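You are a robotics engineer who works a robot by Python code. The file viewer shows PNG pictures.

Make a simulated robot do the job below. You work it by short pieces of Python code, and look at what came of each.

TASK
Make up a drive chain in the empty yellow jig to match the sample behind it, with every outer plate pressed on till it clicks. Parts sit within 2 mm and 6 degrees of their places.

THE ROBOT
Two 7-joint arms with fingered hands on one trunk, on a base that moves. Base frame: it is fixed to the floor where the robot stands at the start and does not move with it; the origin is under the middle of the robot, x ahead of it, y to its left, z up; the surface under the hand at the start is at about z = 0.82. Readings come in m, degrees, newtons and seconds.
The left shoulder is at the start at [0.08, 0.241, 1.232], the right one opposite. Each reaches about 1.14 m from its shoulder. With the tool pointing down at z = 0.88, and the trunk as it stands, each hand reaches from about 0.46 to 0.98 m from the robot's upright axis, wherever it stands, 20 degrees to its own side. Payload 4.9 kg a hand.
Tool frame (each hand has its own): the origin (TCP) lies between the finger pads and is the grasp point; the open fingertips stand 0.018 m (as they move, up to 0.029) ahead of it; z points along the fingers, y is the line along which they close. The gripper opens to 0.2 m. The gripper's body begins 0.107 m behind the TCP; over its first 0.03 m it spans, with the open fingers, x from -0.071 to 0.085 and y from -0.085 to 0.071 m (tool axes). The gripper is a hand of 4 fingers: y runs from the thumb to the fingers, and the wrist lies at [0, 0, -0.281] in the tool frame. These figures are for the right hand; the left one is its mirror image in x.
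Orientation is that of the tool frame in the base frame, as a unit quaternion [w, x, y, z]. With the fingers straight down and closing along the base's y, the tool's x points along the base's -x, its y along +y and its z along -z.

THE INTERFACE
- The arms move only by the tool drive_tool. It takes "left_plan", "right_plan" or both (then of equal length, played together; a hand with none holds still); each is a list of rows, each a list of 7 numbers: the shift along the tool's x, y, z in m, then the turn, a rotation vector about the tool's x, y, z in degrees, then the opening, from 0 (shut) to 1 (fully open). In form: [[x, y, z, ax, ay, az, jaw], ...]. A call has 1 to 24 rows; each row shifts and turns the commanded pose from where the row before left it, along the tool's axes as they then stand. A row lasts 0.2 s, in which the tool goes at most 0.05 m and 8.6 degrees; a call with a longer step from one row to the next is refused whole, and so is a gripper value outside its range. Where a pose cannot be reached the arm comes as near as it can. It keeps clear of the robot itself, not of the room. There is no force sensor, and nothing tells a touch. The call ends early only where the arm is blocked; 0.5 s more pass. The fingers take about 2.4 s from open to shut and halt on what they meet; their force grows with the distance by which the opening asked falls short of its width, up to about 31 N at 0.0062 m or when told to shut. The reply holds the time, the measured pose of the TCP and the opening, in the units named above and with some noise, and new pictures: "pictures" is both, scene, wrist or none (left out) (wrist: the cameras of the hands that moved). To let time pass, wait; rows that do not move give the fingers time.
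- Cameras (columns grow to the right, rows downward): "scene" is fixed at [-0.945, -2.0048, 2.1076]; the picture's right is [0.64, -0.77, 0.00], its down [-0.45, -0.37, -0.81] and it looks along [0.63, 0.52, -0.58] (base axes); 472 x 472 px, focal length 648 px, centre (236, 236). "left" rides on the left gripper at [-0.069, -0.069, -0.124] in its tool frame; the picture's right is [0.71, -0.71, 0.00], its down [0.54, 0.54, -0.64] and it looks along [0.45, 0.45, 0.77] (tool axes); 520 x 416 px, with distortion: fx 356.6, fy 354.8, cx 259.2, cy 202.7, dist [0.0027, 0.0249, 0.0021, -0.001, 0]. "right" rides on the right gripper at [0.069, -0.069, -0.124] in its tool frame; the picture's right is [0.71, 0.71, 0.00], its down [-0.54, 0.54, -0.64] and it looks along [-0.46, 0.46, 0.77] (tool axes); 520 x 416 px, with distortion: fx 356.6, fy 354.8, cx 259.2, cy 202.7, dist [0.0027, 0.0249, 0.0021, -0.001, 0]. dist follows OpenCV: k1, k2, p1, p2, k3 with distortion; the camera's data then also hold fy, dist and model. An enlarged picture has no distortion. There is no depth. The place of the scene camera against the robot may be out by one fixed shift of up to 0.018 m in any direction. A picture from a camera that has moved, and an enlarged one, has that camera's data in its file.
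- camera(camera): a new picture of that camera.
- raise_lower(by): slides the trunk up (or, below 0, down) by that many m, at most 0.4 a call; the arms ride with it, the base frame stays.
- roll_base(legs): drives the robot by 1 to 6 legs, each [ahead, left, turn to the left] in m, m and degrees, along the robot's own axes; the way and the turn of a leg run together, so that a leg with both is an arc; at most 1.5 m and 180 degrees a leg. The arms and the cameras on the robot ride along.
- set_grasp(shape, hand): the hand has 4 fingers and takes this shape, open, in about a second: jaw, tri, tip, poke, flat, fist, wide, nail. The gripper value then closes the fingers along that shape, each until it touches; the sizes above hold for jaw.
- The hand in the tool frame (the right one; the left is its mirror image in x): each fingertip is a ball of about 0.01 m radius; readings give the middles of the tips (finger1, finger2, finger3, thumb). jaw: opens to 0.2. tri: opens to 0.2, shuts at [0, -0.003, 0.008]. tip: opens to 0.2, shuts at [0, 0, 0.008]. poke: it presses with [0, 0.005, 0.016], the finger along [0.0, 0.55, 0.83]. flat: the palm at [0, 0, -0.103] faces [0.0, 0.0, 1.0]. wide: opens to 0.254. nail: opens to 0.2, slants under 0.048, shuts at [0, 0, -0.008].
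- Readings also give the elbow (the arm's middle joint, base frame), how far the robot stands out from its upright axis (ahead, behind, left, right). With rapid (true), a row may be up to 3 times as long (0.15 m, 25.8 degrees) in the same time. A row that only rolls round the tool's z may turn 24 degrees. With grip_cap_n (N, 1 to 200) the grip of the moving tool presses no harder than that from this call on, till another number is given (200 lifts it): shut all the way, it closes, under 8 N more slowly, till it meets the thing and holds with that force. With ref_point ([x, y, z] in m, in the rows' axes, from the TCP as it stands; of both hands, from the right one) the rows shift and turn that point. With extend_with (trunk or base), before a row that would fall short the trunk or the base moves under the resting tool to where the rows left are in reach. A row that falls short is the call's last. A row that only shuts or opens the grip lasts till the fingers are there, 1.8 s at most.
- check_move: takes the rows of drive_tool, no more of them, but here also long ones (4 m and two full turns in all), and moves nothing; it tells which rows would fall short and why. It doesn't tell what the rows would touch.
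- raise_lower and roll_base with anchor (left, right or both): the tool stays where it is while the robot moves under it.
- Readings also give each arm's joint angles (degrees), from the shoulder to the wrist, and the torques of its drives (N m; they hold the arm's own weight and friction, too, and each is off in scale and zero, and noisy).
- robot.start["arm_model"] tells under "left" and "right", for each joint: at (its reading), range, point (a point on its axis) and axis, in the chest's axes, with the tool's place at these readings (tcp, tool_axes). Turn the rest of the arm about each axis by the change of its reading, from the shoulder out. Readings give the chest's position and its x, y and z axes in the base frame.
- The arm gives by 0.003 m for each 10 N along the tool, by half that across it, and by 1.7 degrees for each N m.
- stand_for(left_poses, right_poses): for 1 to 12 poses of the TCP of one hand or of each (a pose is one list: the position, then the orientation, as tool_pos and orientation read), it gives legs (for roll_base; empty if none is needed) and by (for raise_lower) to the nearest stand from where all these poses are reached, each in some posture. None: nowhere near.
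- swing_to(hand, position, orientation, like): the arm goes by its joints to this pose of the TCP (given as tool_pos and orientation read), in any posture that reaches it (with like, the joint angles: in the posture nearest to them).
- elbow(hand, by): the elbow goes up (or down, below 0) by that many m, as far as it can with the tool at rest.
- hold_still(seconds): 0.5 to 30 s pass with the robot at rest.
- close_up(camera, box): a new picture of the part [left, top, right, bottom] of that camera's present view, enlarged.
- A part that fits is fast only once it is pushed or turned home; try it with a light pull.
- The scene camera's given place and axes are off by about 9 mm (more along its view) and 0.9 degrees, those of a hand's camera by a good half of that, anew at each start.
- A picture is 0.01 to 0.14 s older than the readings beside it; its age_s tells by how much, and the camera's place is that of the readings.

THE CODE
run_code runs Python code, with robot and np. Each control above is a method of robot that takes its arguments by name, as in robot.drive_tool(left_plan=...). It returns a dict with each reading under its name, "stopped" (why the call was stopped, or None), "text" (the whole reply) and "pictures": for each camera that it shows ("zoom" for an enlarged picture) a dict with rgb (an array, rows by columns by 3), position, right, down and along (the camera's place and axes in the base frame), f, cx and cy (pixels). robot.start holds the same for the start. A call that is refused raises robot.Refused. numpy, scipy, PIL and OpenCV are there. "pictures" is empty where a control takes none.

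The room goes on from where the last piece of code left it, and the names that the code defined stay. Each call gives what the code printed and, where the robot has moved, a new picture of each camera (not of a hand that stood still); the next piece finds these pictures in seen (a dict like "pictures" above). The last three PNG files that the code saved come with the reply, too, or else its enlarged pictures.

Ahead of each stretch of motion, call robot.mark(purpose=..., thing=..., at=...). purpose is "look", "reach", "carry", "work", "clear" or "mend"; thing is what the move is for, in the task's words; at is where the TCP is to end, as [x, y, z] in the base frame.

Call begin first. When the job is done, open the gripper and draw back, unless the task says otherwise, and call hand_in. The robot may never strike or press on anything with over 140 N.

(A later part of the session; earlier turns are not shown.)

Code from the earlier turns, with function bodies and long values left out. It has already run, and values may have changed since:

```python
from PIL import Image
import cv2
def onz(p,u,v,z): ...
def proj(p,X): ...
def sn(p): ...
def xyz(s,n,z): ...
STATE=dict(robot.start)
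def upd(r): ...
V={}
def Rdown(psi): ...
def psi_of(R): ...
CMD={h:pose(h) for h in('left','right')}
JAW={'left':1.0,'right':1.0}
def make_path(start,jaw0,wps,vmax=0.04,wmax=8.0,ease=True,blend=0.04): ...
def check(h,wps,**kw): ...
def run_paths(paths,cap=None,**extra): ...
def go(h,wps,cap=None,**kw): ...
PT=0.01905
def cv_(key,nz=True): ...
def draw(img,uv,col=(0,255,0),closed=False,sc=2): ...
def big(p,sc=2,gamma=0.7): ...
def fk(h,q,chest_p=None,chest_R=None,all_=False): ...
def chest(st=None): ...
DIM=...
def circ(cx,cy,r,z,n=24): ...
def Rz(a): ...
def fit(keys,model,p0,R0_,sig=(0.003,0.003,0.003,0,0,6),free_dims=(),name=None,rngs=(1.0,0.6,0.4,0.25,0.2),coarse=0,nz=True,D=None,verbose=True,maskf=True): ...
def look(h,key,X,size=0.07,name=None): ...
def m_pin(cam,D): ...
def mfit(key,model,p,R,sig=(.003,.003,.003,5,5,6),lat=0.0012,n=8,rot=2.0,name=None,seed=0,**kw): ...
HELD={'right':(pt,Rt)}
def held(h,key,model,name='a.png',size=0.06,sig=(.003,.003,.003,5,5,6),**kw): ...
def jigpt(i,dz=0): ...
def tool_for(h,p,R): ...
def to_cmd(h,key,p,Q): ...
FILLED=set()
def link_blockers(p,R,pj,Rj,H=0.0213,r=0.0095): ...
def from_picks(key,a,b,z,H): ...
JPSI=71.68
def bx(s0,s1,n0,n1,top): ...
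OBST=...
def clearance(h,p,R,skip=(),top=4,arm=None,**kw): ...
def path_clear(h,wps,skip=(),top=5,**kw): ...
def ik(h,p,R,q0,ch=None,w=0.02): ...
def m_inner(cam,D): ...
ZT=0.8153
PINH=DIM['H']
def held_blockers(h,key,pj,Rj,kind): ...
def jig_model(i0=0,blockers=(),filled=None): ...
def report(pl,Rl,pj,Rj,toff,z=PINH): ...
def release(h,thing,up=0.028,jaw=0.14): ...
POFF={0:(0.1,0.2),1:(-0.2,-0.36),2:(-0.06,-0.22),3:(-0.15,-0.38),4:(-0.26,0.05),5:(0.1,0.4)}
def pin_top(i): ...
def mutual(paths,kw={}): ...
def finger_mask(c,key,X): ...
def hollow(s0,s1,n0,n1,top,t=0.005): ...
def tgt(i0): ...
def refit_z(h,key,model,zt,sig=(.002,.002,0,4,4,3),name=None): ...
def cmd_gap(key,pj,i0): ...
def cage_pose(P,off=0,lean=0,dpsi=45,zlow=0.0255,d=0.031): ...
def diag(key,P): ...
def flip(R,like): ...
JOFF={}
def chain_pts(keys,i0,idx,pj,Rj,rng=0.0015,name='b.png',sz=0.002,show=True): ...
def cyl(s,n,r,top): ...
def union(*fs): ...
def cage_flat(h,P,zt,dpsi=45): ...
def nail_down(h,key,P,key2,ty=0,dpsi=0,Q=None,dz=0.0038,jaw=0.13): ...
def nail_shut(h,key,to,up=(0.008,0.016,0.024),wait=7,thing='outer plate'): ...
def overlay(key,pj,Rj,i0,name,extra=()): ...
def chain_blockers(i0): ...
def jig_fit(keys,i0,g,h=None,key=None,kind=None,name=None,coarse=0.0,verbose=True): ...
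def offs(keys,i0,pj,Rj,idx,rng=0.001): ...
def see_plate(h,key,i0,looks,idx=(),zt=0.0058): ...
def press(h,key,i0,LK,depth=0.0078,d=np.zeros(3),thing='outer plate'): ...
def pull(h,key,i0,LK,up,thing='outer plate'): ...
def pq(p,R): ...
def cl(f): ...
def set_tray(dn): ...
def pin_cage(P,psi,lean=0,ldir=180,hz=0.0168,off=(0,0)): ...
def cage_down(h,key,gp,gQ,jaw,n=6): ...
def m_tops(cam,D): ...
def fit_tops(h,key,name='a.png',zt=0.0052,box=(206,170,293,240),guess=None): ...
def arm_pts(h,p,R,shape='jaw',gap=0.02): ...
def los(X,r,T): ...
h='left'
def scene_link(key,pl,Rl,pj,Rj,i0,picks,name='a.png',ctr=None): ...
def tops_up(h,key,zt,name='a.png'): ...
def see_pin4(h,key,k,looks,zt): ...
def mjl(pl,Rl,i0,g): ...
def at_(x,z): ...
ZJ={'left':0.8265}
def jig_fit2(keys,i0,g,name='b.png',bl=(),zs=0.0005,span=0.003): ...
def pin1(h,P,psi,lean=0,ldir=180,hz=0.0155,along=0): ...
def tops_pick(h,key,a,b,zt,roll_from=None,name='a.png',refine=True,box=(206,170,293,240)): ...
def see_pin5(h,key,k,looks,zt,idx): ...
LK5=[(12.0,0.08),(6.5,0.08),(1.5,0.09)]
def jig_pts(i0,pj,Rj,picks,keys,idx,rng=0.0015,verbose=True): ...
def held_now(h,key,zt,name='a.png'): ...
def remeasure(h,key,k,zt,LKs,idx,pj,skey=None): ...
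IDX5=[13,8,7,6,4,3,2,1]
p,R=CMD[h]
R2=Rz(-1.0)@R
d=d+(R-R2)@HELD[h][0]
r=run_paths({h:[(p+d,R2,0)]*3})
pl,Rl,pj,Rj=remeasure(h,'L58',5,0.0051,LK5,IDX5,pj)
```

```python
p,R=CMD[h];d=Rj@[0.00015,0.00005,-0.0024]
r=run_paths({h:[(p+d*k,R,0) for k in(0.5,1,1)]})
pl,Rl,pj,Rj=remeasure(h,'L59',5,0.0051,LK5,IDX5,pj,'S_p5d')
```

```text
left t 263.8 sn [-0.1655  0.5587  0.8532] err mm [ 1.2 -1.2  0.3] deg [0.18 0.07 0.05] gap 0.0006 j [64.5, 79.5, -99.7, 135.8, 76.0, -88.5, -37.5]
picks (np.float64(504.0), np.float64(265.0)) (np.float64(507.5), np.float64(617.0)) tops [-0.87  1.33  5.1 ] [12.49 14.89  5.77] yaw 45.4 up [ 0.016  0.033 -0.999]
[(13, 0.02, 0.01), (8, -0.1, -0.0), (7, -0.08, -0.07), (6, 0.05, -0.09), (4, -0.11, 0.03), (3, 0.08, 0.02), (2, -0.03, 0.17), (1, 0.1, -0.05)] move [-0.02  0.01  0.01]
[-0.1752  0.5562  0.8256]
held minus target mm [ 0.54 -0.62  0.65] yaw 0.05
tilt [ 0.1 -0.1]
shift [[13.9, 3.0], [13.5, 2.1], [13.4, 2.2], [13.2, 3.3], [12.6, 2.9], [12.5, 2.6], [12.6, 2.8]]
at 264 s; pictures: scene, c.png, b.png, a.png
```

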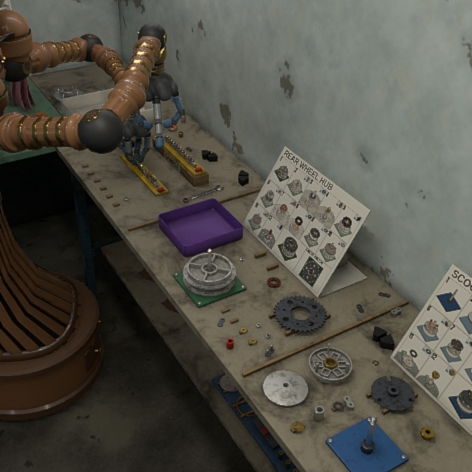

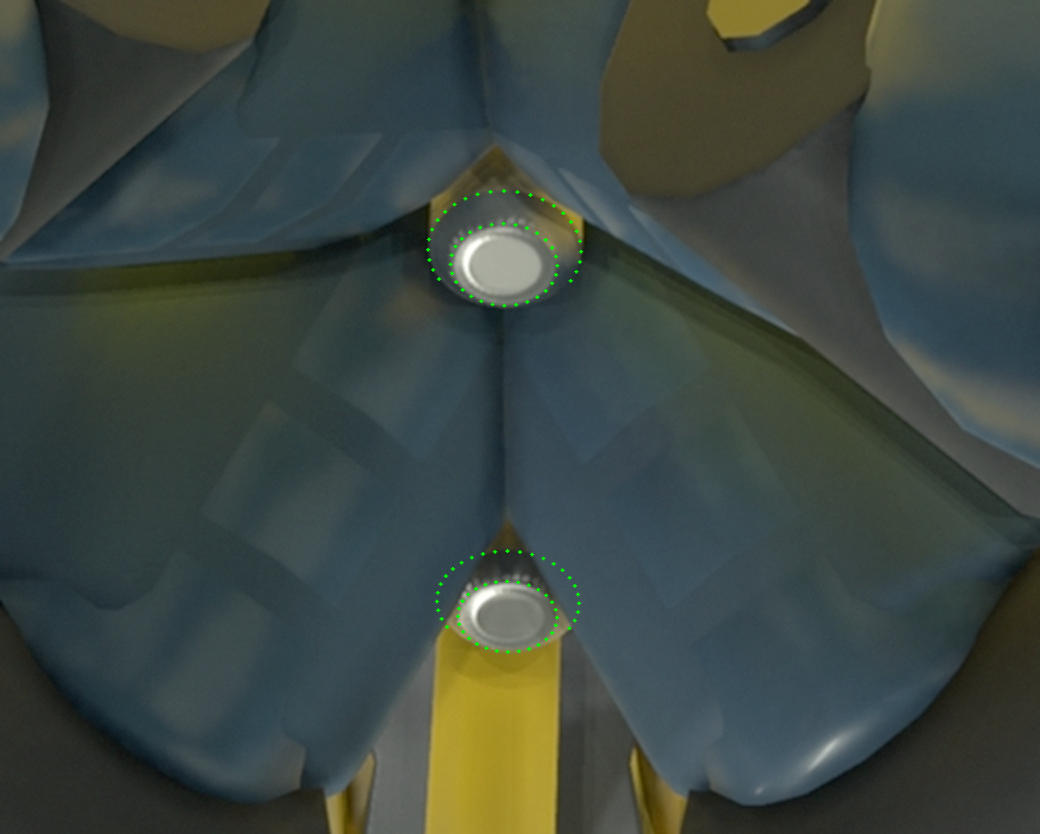

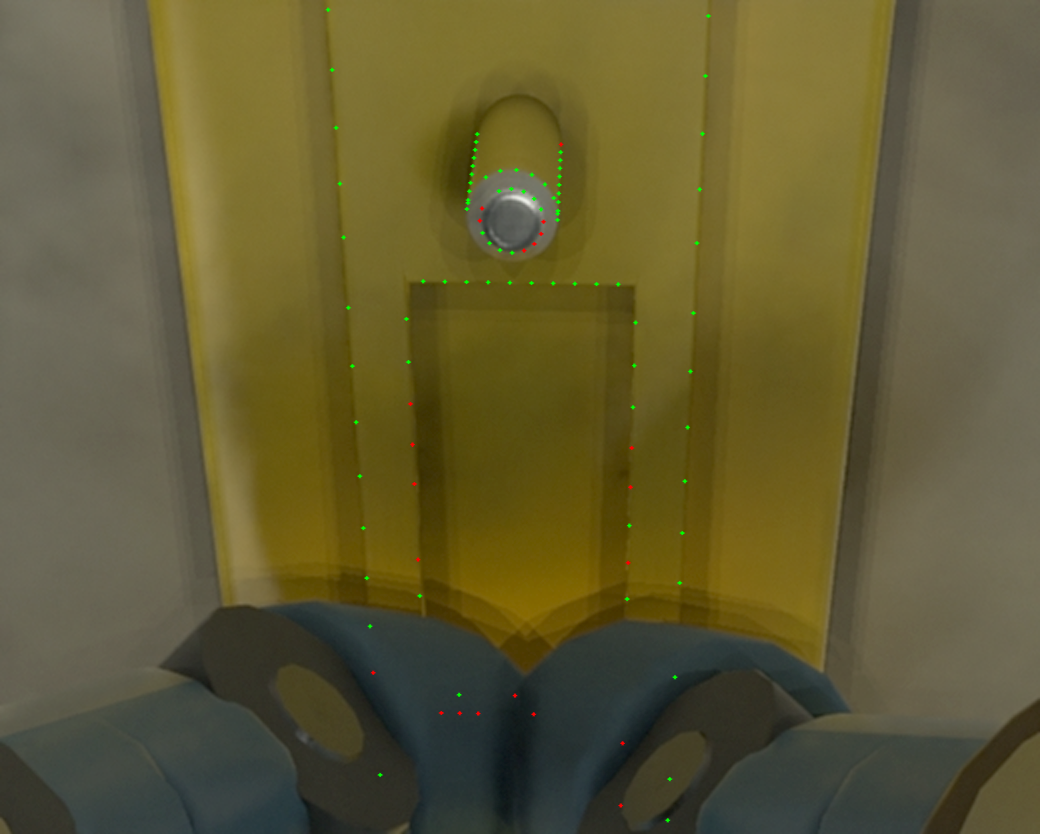

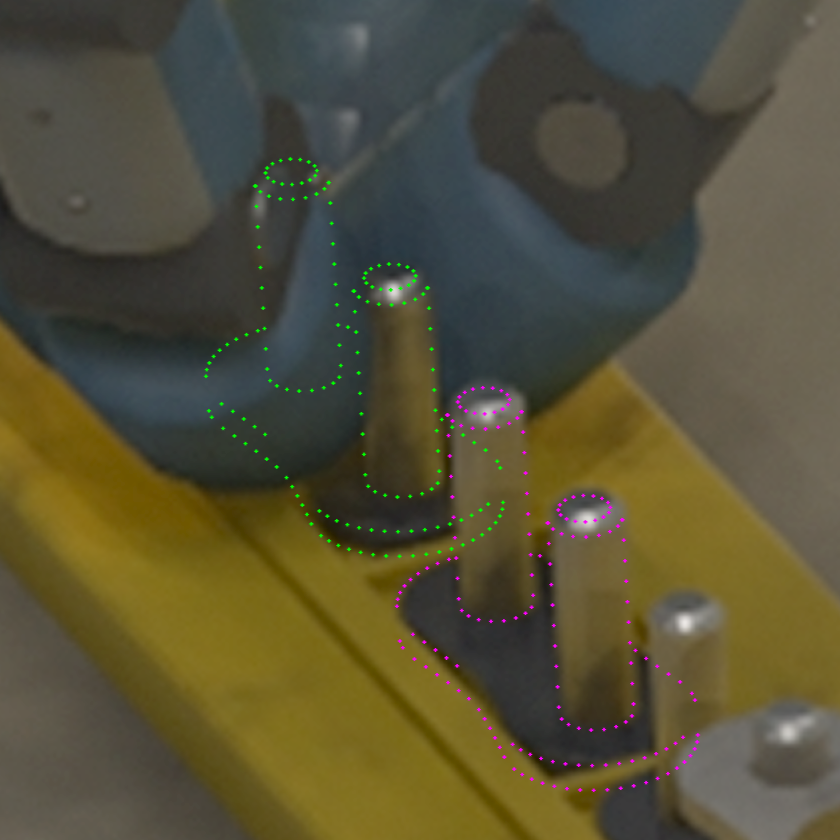

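```python
r=release(h,'pin link',up=0.034,jaw=0.11)
FILLED.add(5)
look(h,'L60',jigpt(9.5,0.01)+JOFF[h],0.06)
pl,Rl=mfit('L60',m_pin,pj,Rj,name='a.png',coarse=0.003)
for n_,(i,sz) in enumerate(LK5): look(h,'L60'+'kmq'[n_],jigpt(i,0.004)+JOFF[h],sz)
pj,Rj=jig_fit2(['L60k','L60m','L60q'],9.5,pj,span=0.002,bl=link_blockers(pl,Rl,pj,Rj))
pj,Rj=jig_pts(9.5,pj,Rj,[],['L60k','L60m','L60q'],IDX5)
print('link in pocket',np.round(Rj.T@(pl-pj)*1e3,2),'yaw %.2f'%(psi_of(Rl)-psi_of(Rj)))
o=offs(['L60','L60m'],9.5,pj,Rj,range(5,11),rng=0.0012)
```

```text
left t 266.2 sn [-0.1657  0.5594  0.8864] err mm [ 1.8 -1.6 -0.5] deg [ 0.12 -0.03  0.06] gap 0.021 j [64.2, 81.4, -95.4, 136.8, 80.4, -90.3, -36.9]
score 0.59 fit ['L60'] sn [-0.1748  0.5568  0.8273] psi 71.95 tilt [ 0.8 -0.2] inl 119/148 sd [0.07 0.17 0.27 0.17 0.13 0.11] {}
[(np.float64(0.181), np.float64(-176.0)), (np.float64(0.168), np.float64(-175.8)), (np.float64(0.158), np.float64(-177.1)), (np.float64(0.148), np.float64(-175.0)), (np.float64(0.156), np.float64(-178.4))]
fit ['L60q', 'L60m', 'L60k'] sn [-0.176   0.5562  0.8263] psi 72.00 tilt [0. 0.] inl 168/219 sd [0.03 0.06 0.13 0.01] {}
[(13, 0.03, 0.02), (8, -0.15, -0.05), (7, -0.07, -0.1), (6, -0.01, -0.1), (4, -0.06, 0.04), (3, 0.11, 0.08), (2, -0.05, 0.2), (1, 0.08, -0.02)] move [0.03 0.05 0.02]
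link in pocket [ 1.22 -0.63  0.99] yaw -0.01
L60 {6: (0.39, 0.1), 7: (-0.75, 0.22), 8: (-0.85, 0.4), 9: (0.24, -0.55), 10: (0.51, -0.59)}
at 266 s; pictures: scene, left, a.png, b.png
```

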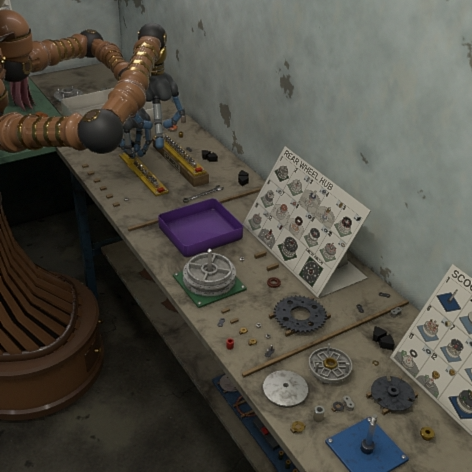

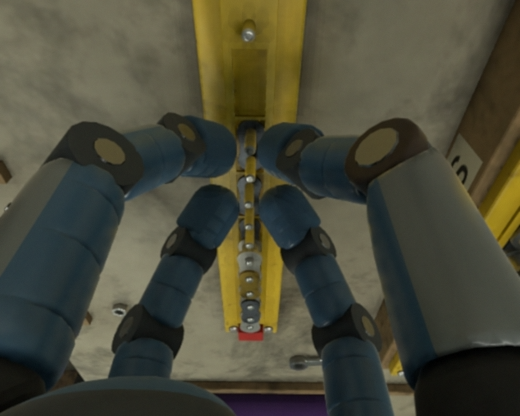

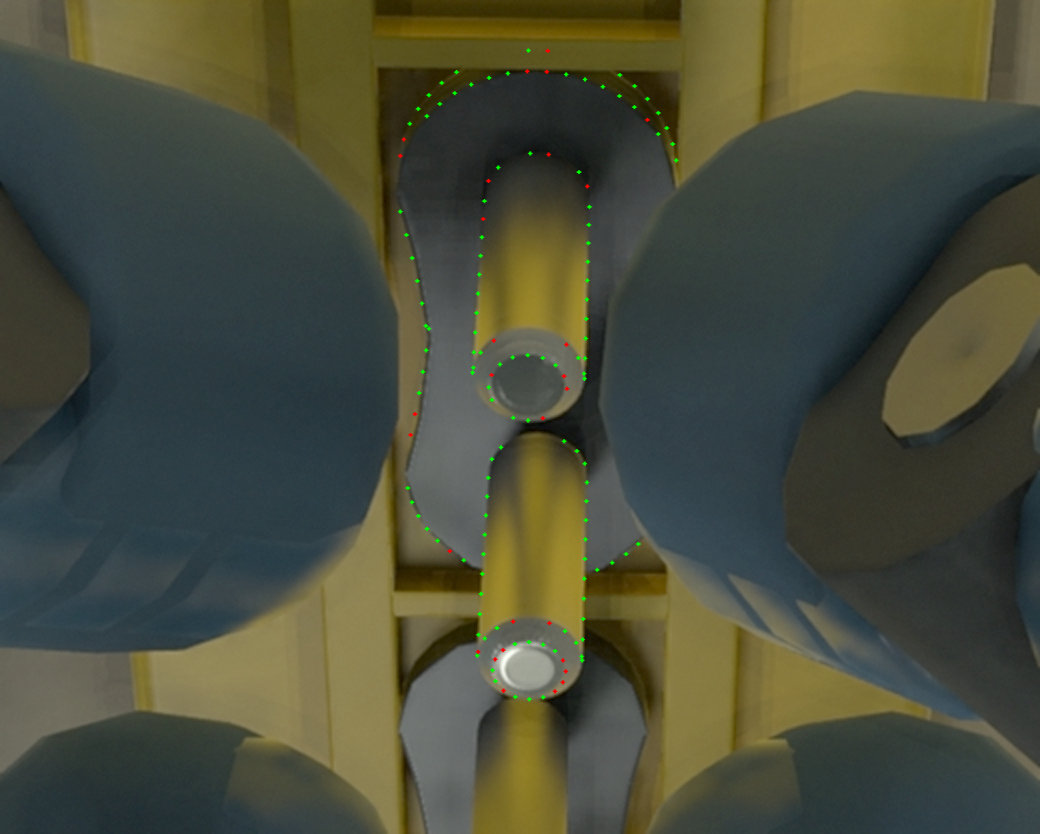

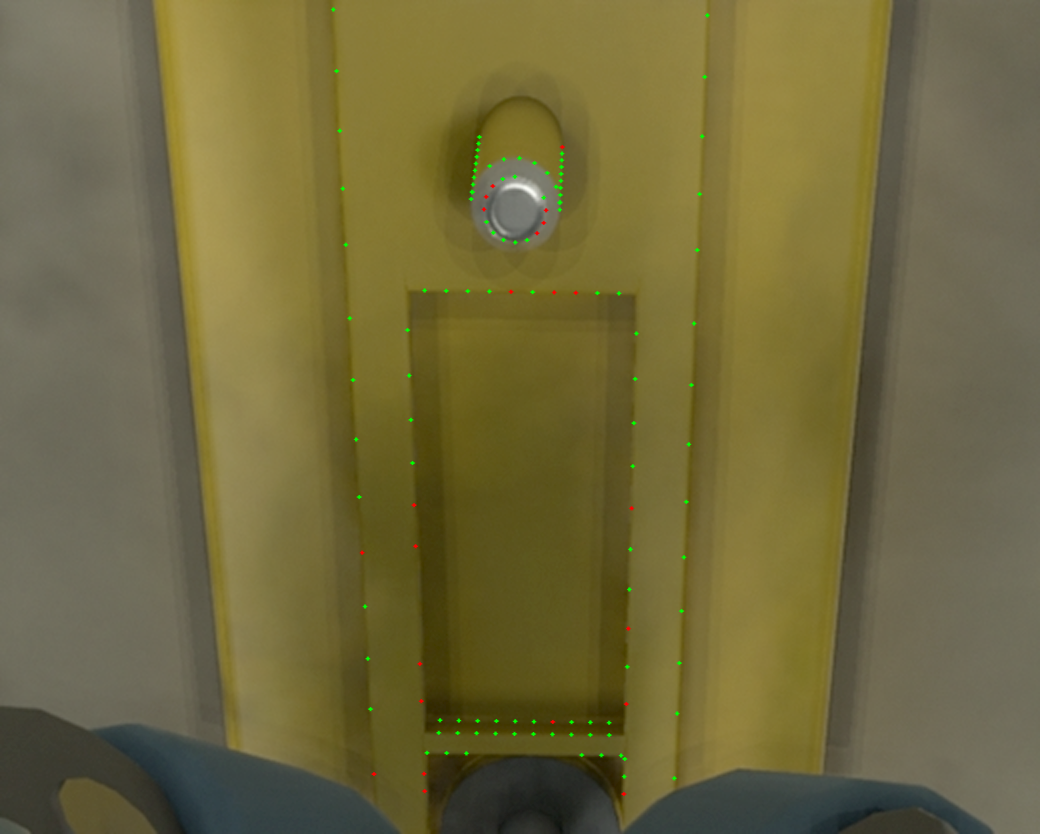

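```python
POFF.update({7:(-0.7,0.28),8:(-0.72,0.4),9:(0.42,-0.55),10:(0.48,-0.59)});ZJ['left']=0.8262;JOFF[h]=(pj-jigpt(9.5,0.001))*[1,1,0]
OBST['flange']=cyl(0.53,0.53,0.075,0.875);OBST['I6']=cyl(0.520,0.709,0.019,0.83)
I7=(xyz(0.466,0.731,ZT),Rz(-18.3-4));gp,gQ=cage_pose(I7);print(psi_of(gQ),clearance(h,gp,gQ,gap=0.044,shape='jaw'))
hov=gp+[0,0,0.03]
wps=[(xyz(-0.11,0.58,0.94),Rdown(-54),0.13),(xyz(0.42,0.71,0.945),Rdown(14),0.21),(hov+[0,0,0.045],gQ,0.22,0.03),(hov,gQ,0.22,0.02)]
print(path_clear(h,wps,shape='jaw'));t=check(h,wps,vmax=0.045);print(t)
q0=np.array(STATE['left_joint angles'],float)
for p_,R_,j_ in make_path(CMD[h],JAW[h],wps,vmax=0.045)[::3]:
    q0,e=ik(h,p_,R_,q0);print(np.round(q0),np.round(sn(fk(h,q0,*chest(),all_=True)[2][3]),3))
```

```text
22.7 I6 -3 table 2 white 3 flange 64
22 rows; white 17 I6 19 jig pins 26 jig 43 flange 73
every row is in reach
left fingertips at the last pose, as now bent (base frame): [[0.821, 0.205, 0.863], [0.849, 0.193, 0.863], [0.86, 0.221, 0.863], [0.832, 0.232, 0.863]]
[ 65.  82. -94. 137.  82. -91. -36.] [0.269 0.57  1.162]
[ 79.  86. -89. 137.  88. -94. -36.] [0.354 0.499 1.193]
[ 95.  86. -88. 132.  88. -94. -40.] [0.422 0.394 1.194]
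[105.  86. -88. 122.  88. -94. -44.] [0.448 0.321 1.196]
[ 107.   75.  -77.  107.   78. -106.  -48.] [0.44  0.303 1.116]
[ 105.   76.  -76.   89.   75. -103.  -48.] [0.44  0.314 1.127]
[105.  73. -79.  84.  72. -99. -48.] [0.432 0.32  1.105]
at 266 s; pictures: scene
```

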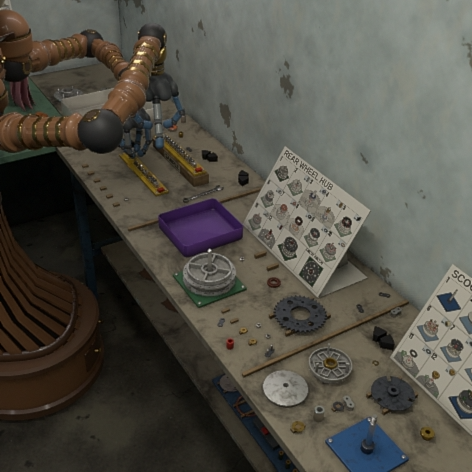

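```python
OBST['I6']=bx(0.510,0.531,0.690,0.729,0.83)
wps=[(xyz(-0.11,0.60,0.94),Rdown(-54),0.13),(xyz(0.17,0.76,0.95),Rdown(-20),0.17),(xyz(0.43,0.745,0.945),Rdown(16),0.21),(hov+[0,0,0.04],gQ,0.22,0.03),(hov,gQ,0.22,0.02)]
print(path_clear(h,wps,shape='jaw'));t=check(h,wps,vmax=0.045);assert 'every row is in reach' in t
robot.mark(purpose='reach',thing='inner link',at=list(gp))
go(h,wps,vmax=0.045)
look(h,'L61',I7[0]+[0,0,0.007],0.07,'a.png')
Image.fromarray(big(V['L61_n'])).save('b.png');print(np.round(sn(np.array(STATE[h+'_elbow'])),3))
```

```text
23 rows; white 17 I6 23 jig pins 25 jig 42 sample 60
left t 270.8 sn [0.4665 0.7301 0.8716] err mm [ 0.  -0.   0.8] deg [-0.09 -0.13  0.03] gap 0.043 j [105.9, 82.6, -90.4, 83.9, 82.6, -88.4, -46.3]
[0.444 0.312 1.171]
at 271 s; pictures: scene, left, a.png, b.png
```

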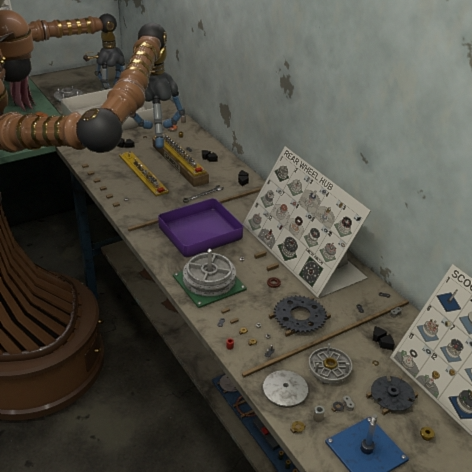

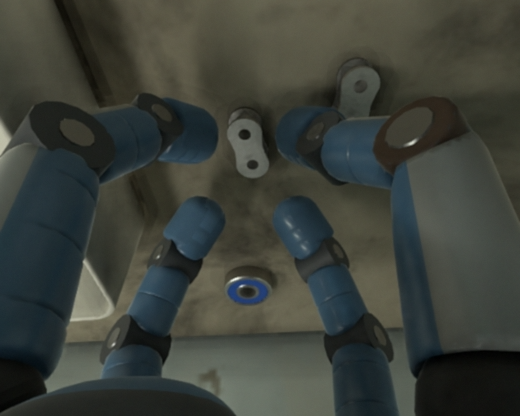

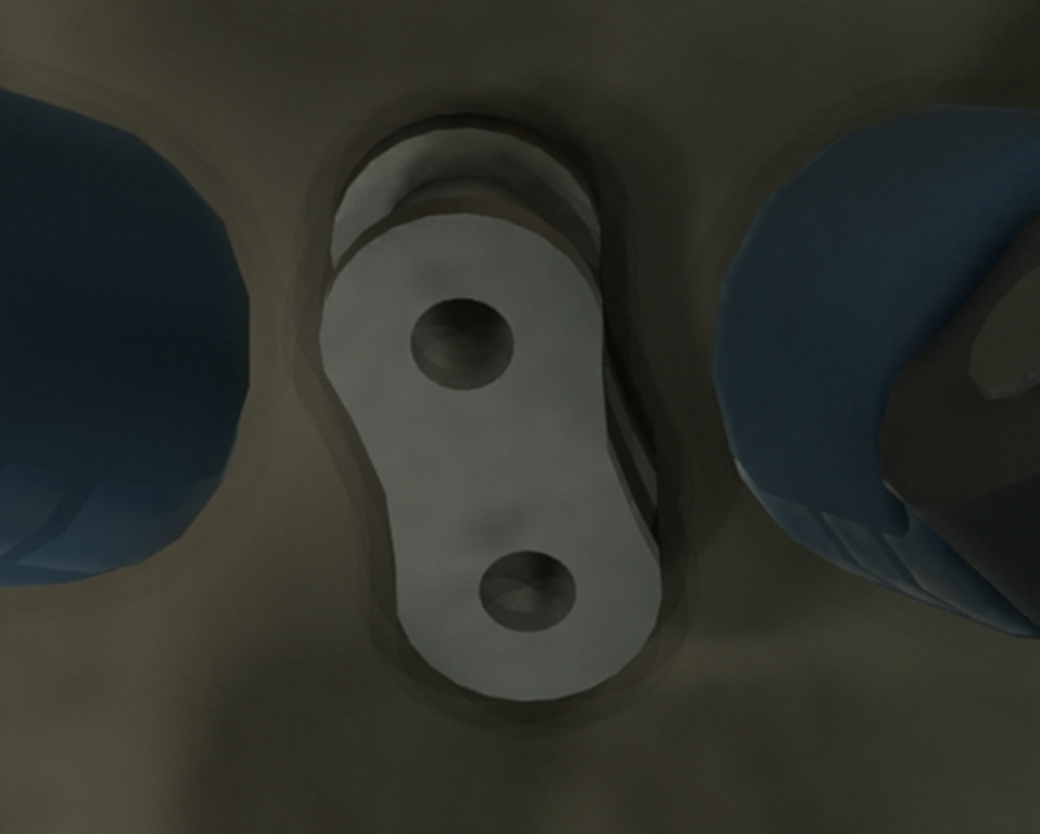

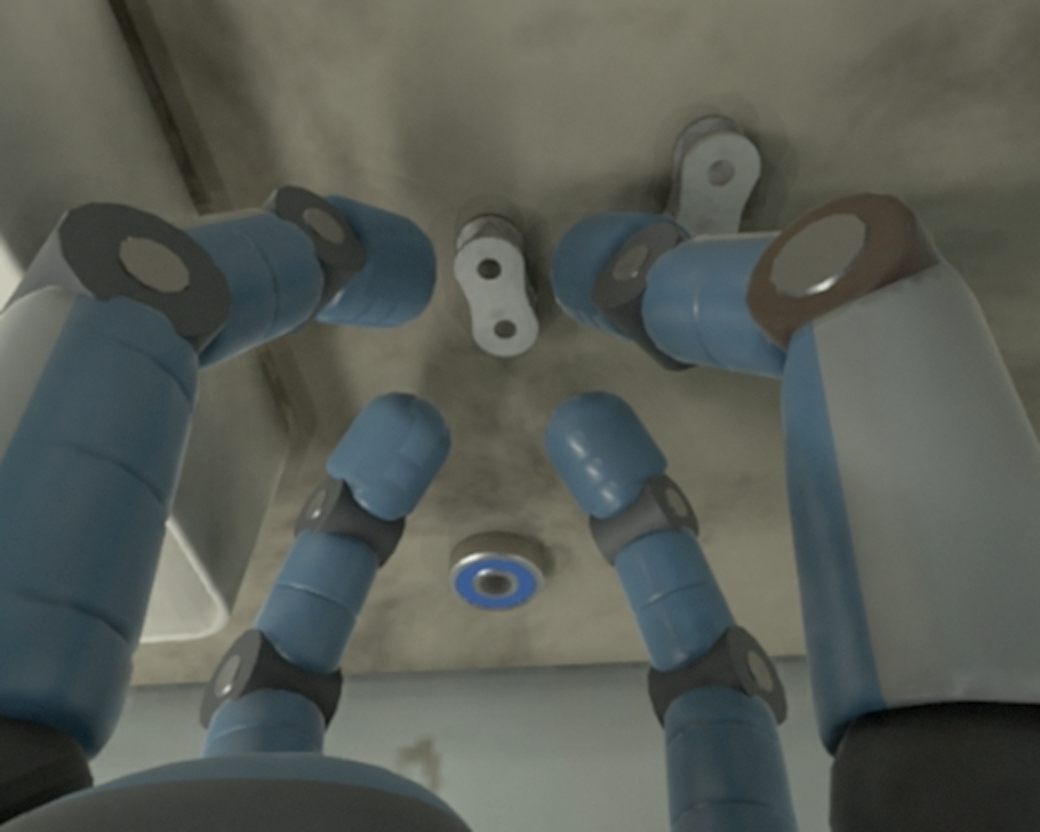

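```python
I7=from_picks('L61',(462,343),(528,591),ZT,DIM['iH'])
I7=mfit('L61',m_inner,*I7,sig=(.003,.003,.003,0,0,3),name='a.png');diag('L61',I7)
c=cv_('L61_n')
for uv,z in [((105,5),ZT),((200,215),ZT),((290,430),ZT),((170,520),0.884),((228,612),0.884),((720,172),ZT+0.0144),((5,245),0.884)]:
    print(uv,np.round(sn(onz(c,uv[0]/2,uv[1]/2,z)),4))
gp,gQ=cage_pose(I7,zlow=0.0245)
for dpsi in(45,40): print(clearance(h,*cage_pose(I7,dpsi=dpsi,zlow=0.0245),gap=0.043,shape='jaw'))
print(gp[2]-I7[0][2])
```

```text
pitch 0.019201339737994226
score 0.83 fit ['L61'] sn [0.4645 0.7299 0.8158] psi -10.26 tilt [0. 0.] inl 163/170 sd [0.08 0.04 0.16 0.13] {}
in tool [-1.51  1.1  55.56] hand axis in link axes [ 1.42  1.19 44.06] yaw 32.9 up [ 0.002  0.003 -1.   ]
(105, 5) [0.3838 0.6577 0.8153]
(200, 215) [0.3869 0.7072 0.8153]
(290, 430) [0.3899 0.7847 0.8153]
(170, 520) [0.3878 0.7511 0.884 ]
(228, 612) [0.3893 0.7879 0.884 ]
(720, 172) [0.5201 0.6986 0.8297]
(5, 245) [0.3868 0.681  0.884 ]
white -2 table 1 I6 12 flange 55
table 1 white 2 I6 10 flange 58
0.024499999999999966
at 271 s; pictures: a.png
```

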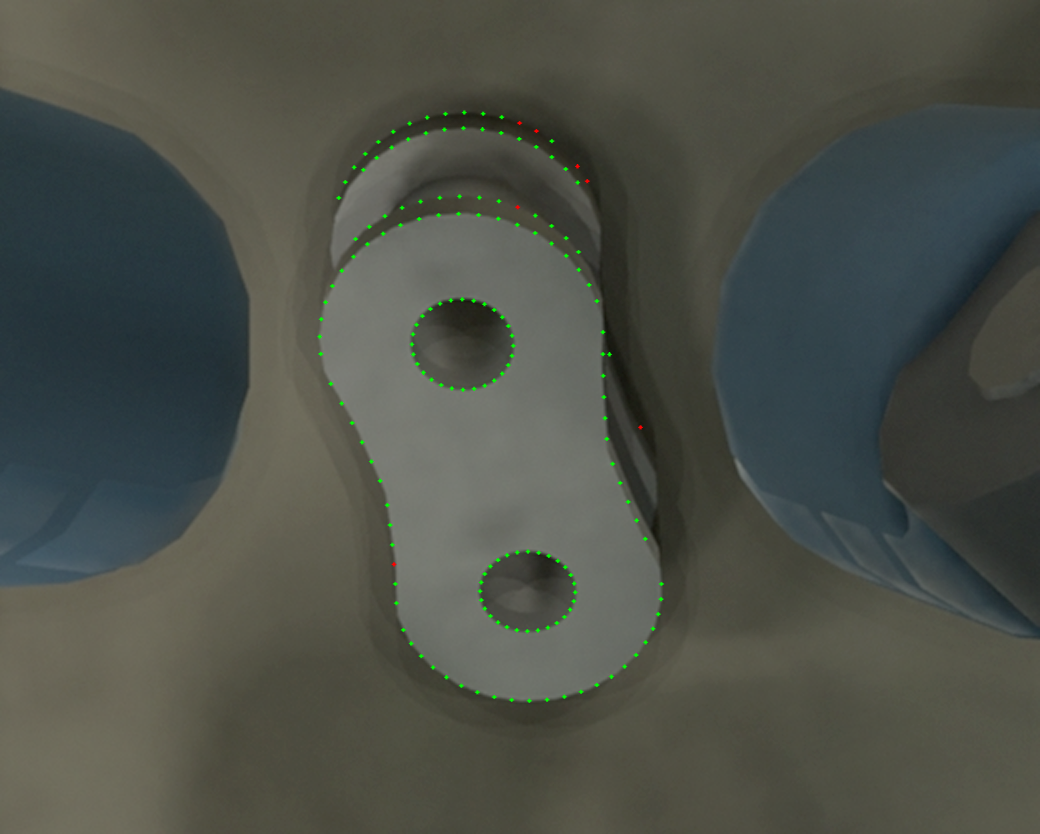

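```python
OBST['white']=hollow(0.118,0.389,0.457,0.800,0.884)
gp,gQ=cage_pose(I7,dpsi=44,zlow=0.0245);tp,tQ=to_cmd(h,'L61',gp,gQ)
wps=[(tp+[0,0,0.014],tQ,0.205,0.008),(tp,tQ,0.205,0.006)]
print(path_clear(h,wps,shape='jaw'))
r=go(h,wps);print(r[h+'_fingertips'])
look(h,'L62',I7[0]+[0,0,0.007],0.07)
I7=mfit('L62',m_inner,*I7,sig=(.003,.003,.003,0,0,3),name='a.png');HELD[h]=diag('L62',I7)
```

```text
6 rows; white 6 I6 12 flange 56 bear2 67 wall 150
left t 272.5 sn [0.4643 0.7295 0.841 ] err mm [ 0.6 -0.8  1.3] deg [-0.04  0.09  0.05] gap 0.0409 j [105.7, 80.7, -91.9, 83.1, 81.1, -87.0, -35.6]
[[-0.0315, 0.0, 0.0079], [-0.0003, 0.0295, 0.0083], [0.0303, 0.0, 0.0092], [0.0001, -0.0306, 0.0078]]
score 0.85 fit ['L62'] sn [0.4643 0.7288 0.8155] psi -10.22 tilt [0. 0.] inl 168/175 sd [0.08 0.03 0.13 0.13] {}
in tool [ 0.34  1.02 24.77] hand axis in link axes [ 0.06  0.08 13.27] yaw 44.0 up [-0.003 -0.    -1.   ]
at 272 s; pictures: scene, left, a.png
```

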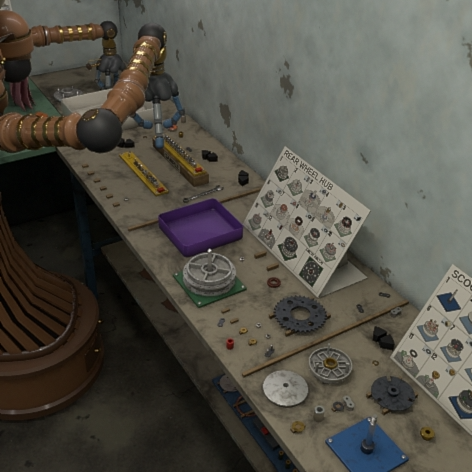

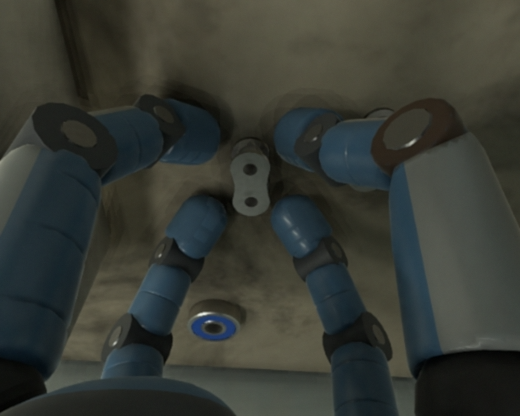

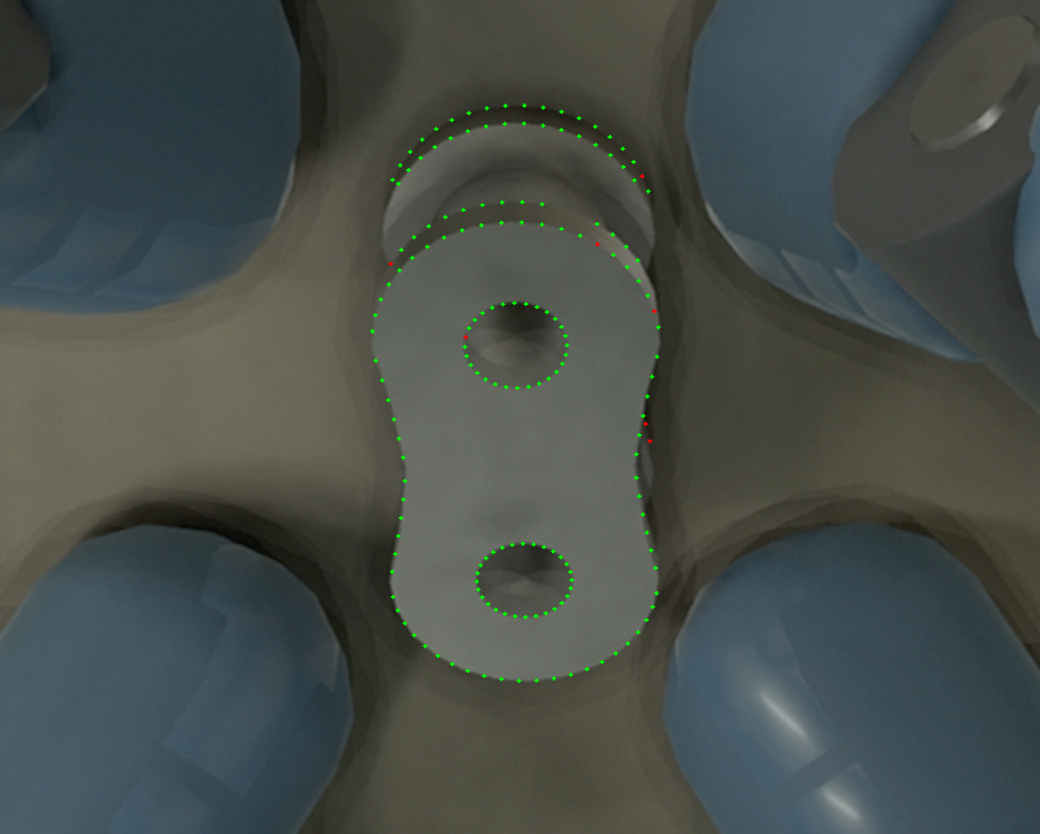

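```python
p,R=CMD[h];p=p-[0,0,0.0006]
r=run_paths({h:[(p,R,0)]*6},cap=5);print(r[h+'_fingertips'])
robot.mark(purpose='carry',thing='inner link',at=list(jigpt(6.5,0.03)))
r=run_paths({h:[(p+[0,0,z],R,0) for z in(0.002,0.006,0.012,0.02,0.028)]});print(r[h+'_fingertips'])
HELD[h]=(np.array([0.0004,0.001,0.0195]),HELD[h][1])
pl,Rl=held(h,'L63',m_inner,size=0.07)
```

```text
left t 274.6 sn [0.4643 0.7301 0.8398] err mm [ 1.1 -1.   0.7] deg [-0.04  0.09  0.05] gap 0.023 j [105.7, 80.7, -91.9, 83.1, 81.1, -87.0, -35.7]
[[-0.0203, 0.0004, 0.008], [-0.002, 0.0204, 0.008], [0.0203, -0.0012, 0.0088], [-0.0005, -0.021, 0.0093]]
left t 276.1 sn [0.4654 0.7311 0.8674] err mm [ 2.4 -0.2  0.3] deg [-0.15  0.06  0.05] gap 0.0231 j [105.7, 82.1, -90.1, 83.7, 82.3, -89.0, -35.4]
[[-0.0203, 0.0004, 0.008], [-0.002, 0.0204, 0.008], [0.0195, 0.0001, 0.0084], [-0.0005, -0.021, 0.0093]]
score 0.76 fit ['L63'] sn [0.4646 0.7302 0.8451] psi -12.18 tilt [ 8.3 -0.5] inl 106/115 sd [0.15 0.13 0.19 0.5  0.23 0.25] {}
in tool mm [-0.2   2.34 21.99] yaw 45.9 up [-0.096 -0.109 -0.989] pin a top [-8.8  -6.75  2.28]
at 276 s; pictures: scene, left, a.png
```

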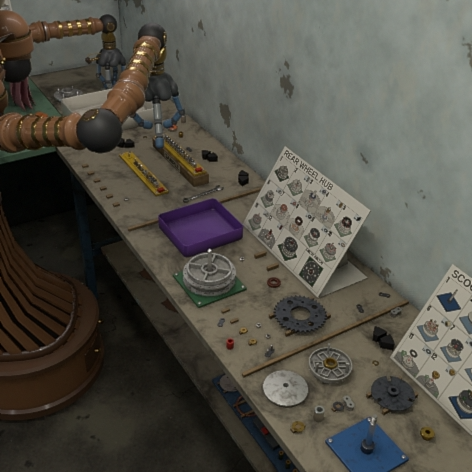

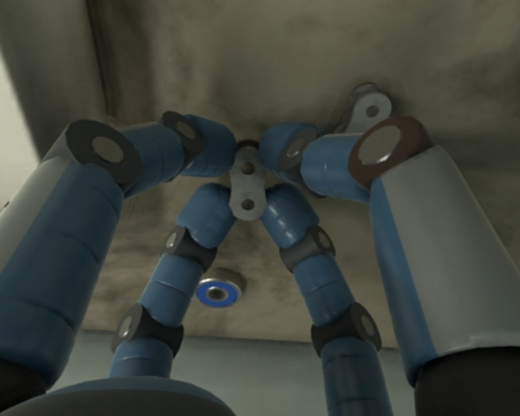

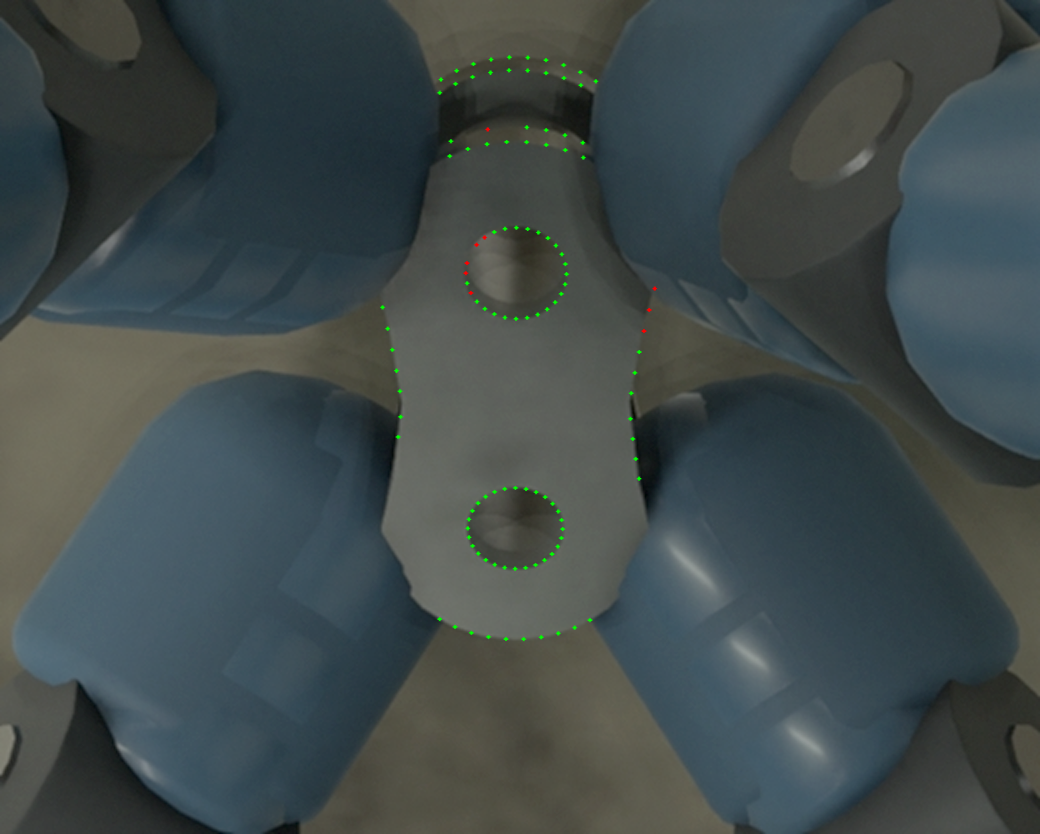

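```python
def inner_target(pj,Rj,i0,like):
    toff,tyaw=tgt(i0);return pj+Rj@toff+[0,0,PINH],flip(Rj@Rz(tyaw),like)
p,R=CMD[h];tp,tR=inner_target(jigpt(6.5,0.0015)+JOFF[h],Rz(JPSI+0.3),6.5,Rz(JPSI+180))
hp,hQ=tool_for(h,tp+[0,0,0.010],tR);print(np.round(sn(hp),4),psi_of(hQ),hQ[:,2])
wps=[(xyz(0.455,0.735,0.935),R,0,0.025),(xyz(0.17,0.76,0.95),Rdown(-10),0),(xyz(-0.12,0.60,0.95),Rdown(-48),0),(hp+[0,0,0.03],hQ,0),(hp,hQ,0,0.015)]
print(path_clear(h,wps,shape='jaw'),mutual({h:make_path(CMD[h],0,wps)},{'left':dict(shape='jaw'),'right':dict(shape='nail')}));t=check(h,wps,vmax=0.047);assert 'every row is in reach' in t,t
print(len(make_path(CMD[h],0,wps,vmax=0.047)))
```

```text
[-0.235   0.5575  0.8795] -61.55088729278301 [ 0.05083297  0.13599028 -0.9894052 ]
25 rows; jig pins 8 jig 27 white 30 I6 40 sample 71 0.038862923208273836
23
at 276 s; pictures: scene
```

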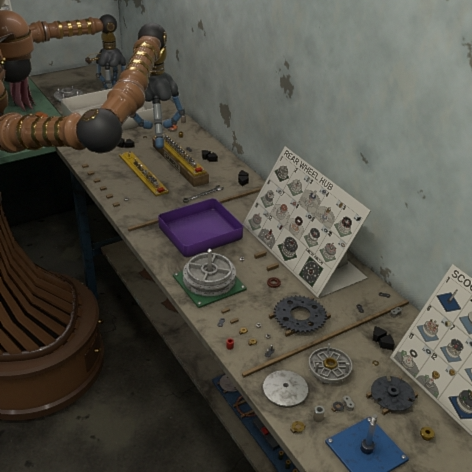

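```python
go(h,wps,vmax=0.047)
def see_inner(h,key,i0,LKs,idx,pj=None,span=0.003,sig=(.003,.003,.003,5,5,6),model=m_inner,kind='inner',zt=None):
    pl,Rl=held(h,key,model,size=0.07,sig=sig);keys=[key+'kmqr'[n_] for n_ in range(len(LKs))]
    if zt: pl,Rl=refit_z(h,key,model,zt)
    for kk,(i,sz) in zip(keys,LKs): look(h,kk,jigpt(i,0.006)+JOFF[h],sz)
    g=np.r_[(jigpt(i0)+JOFF[h])[:2],ZJ[h]];bl=chain_blockers(i0)+held_blockers(h,key,g,Rz(JPSI),kind);mj=jig_model(i0,bl)
    pj,Rj=fit(keys,mj,g,Rz(JPSI+0.3),sig=(.002,.002,0,0,0,0),rngs=(0.6,),coarse=span,verbose=False)
    pj,Rj=fit(keys,mj,pj,Rj,sig=(.002,.002,.0005,0,0,0.5),rngs=(0.5,0.3,0.2),verbose=False)
    pj,Rj=jig_pts(i0,pj,Rj,[],keys,idx,rng=0.002);JOFF[h]=(pj-jigpt(i0))*[1,1,0]
    toff,tyaw=tgt(i0);print(np.round(sn(pj),4),end=' ');report(pl,Rl,pj,Rj@Rz(tyaw),toff);print('tilt',np.round(np.degrees(np.arcsin(Rl[2,:2])),1),'offset',cmd_gap(key,pj,i0))
    ims=[]
    for kk in keys[:2]:
        im=big(V[kk]);c=cv_(kk);P,T,ok=mj(Rj.T@(c['position']-pj),DIM);X=P@Rj.T+pj
        for u_,v_ in proj(c,X[ok&~finger_mask(c,kk,X)]): cv2.circle(im,(int((u_*2-.5)*16),int((v_*2-.5)*16)),28,(0,255,0),-1,cv2.LINE_AA,4)
        for i in idx:
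            top=pj+Rj@np.r_[(i-i0)*PT+POFF.get(i,(0,0))[0]*1e-3,POFF.get(i,(0,0))[1]*1e-3,pin_top(i)];draw(im,proj(c,circ(top[0],top[1],DIM['r'],top[2]-DIM['ch'],32)[0]),(255,0,255),True)
        ims.append(cv2.resize(im,(780,624),interpolation=cv2.INTER_AREA))
    Image.fromarray(np.hstack(ims)).save('b.png')
    return pl,Rl,pj,Rj
LKD=[(10.3,0.1),(2.5,0.09)]
pl,Rl,pj,Rj=see_inner(h,'L64',6.5,LKD,[10,9,4,3,2,1])
```

```text
left t 281.6 sn [-0.2363  0.5588  0.8768] err mm [ 0.8 -1.6 -2.7] deg [0.24 0.08 0.25] gap 0.0231 j [45.5, 83.9, -97.6, 127.1, 82.6, -95.8, -26.5]
score 0.75 fit ['L64'] sn [-0.2331  0.5573  0.8553] psi -106.30 tilt [-1.6  0.9] inl 113/123 sd [0.09 0.15 0.24 0.25 0.35 0.18] {}
in tool mm [ 0.24  2.27 21.47] yaw 44.7 up [-0.09  -0.079 -0.993] pin a top [-8.4  -6.06  1.45]
[(10, -0.2, 0.36), (9, 0.94, 0.75), (4, -0.92, -0.04), (3, -0.72, -0.01), (2, 4.1, -1.58), (1, 0.18, 0.22)] move [0.24 1.48 2.29]
[-0.232   0.5573  0.8248] held minus target mm [-0.93 -0.18  9.21] yaw 1.45
tilt [-1.6  0.9] offset [-2.49  3.23 -2.77]
at 282 s; pictures: scene, left, a.png, b.png
```

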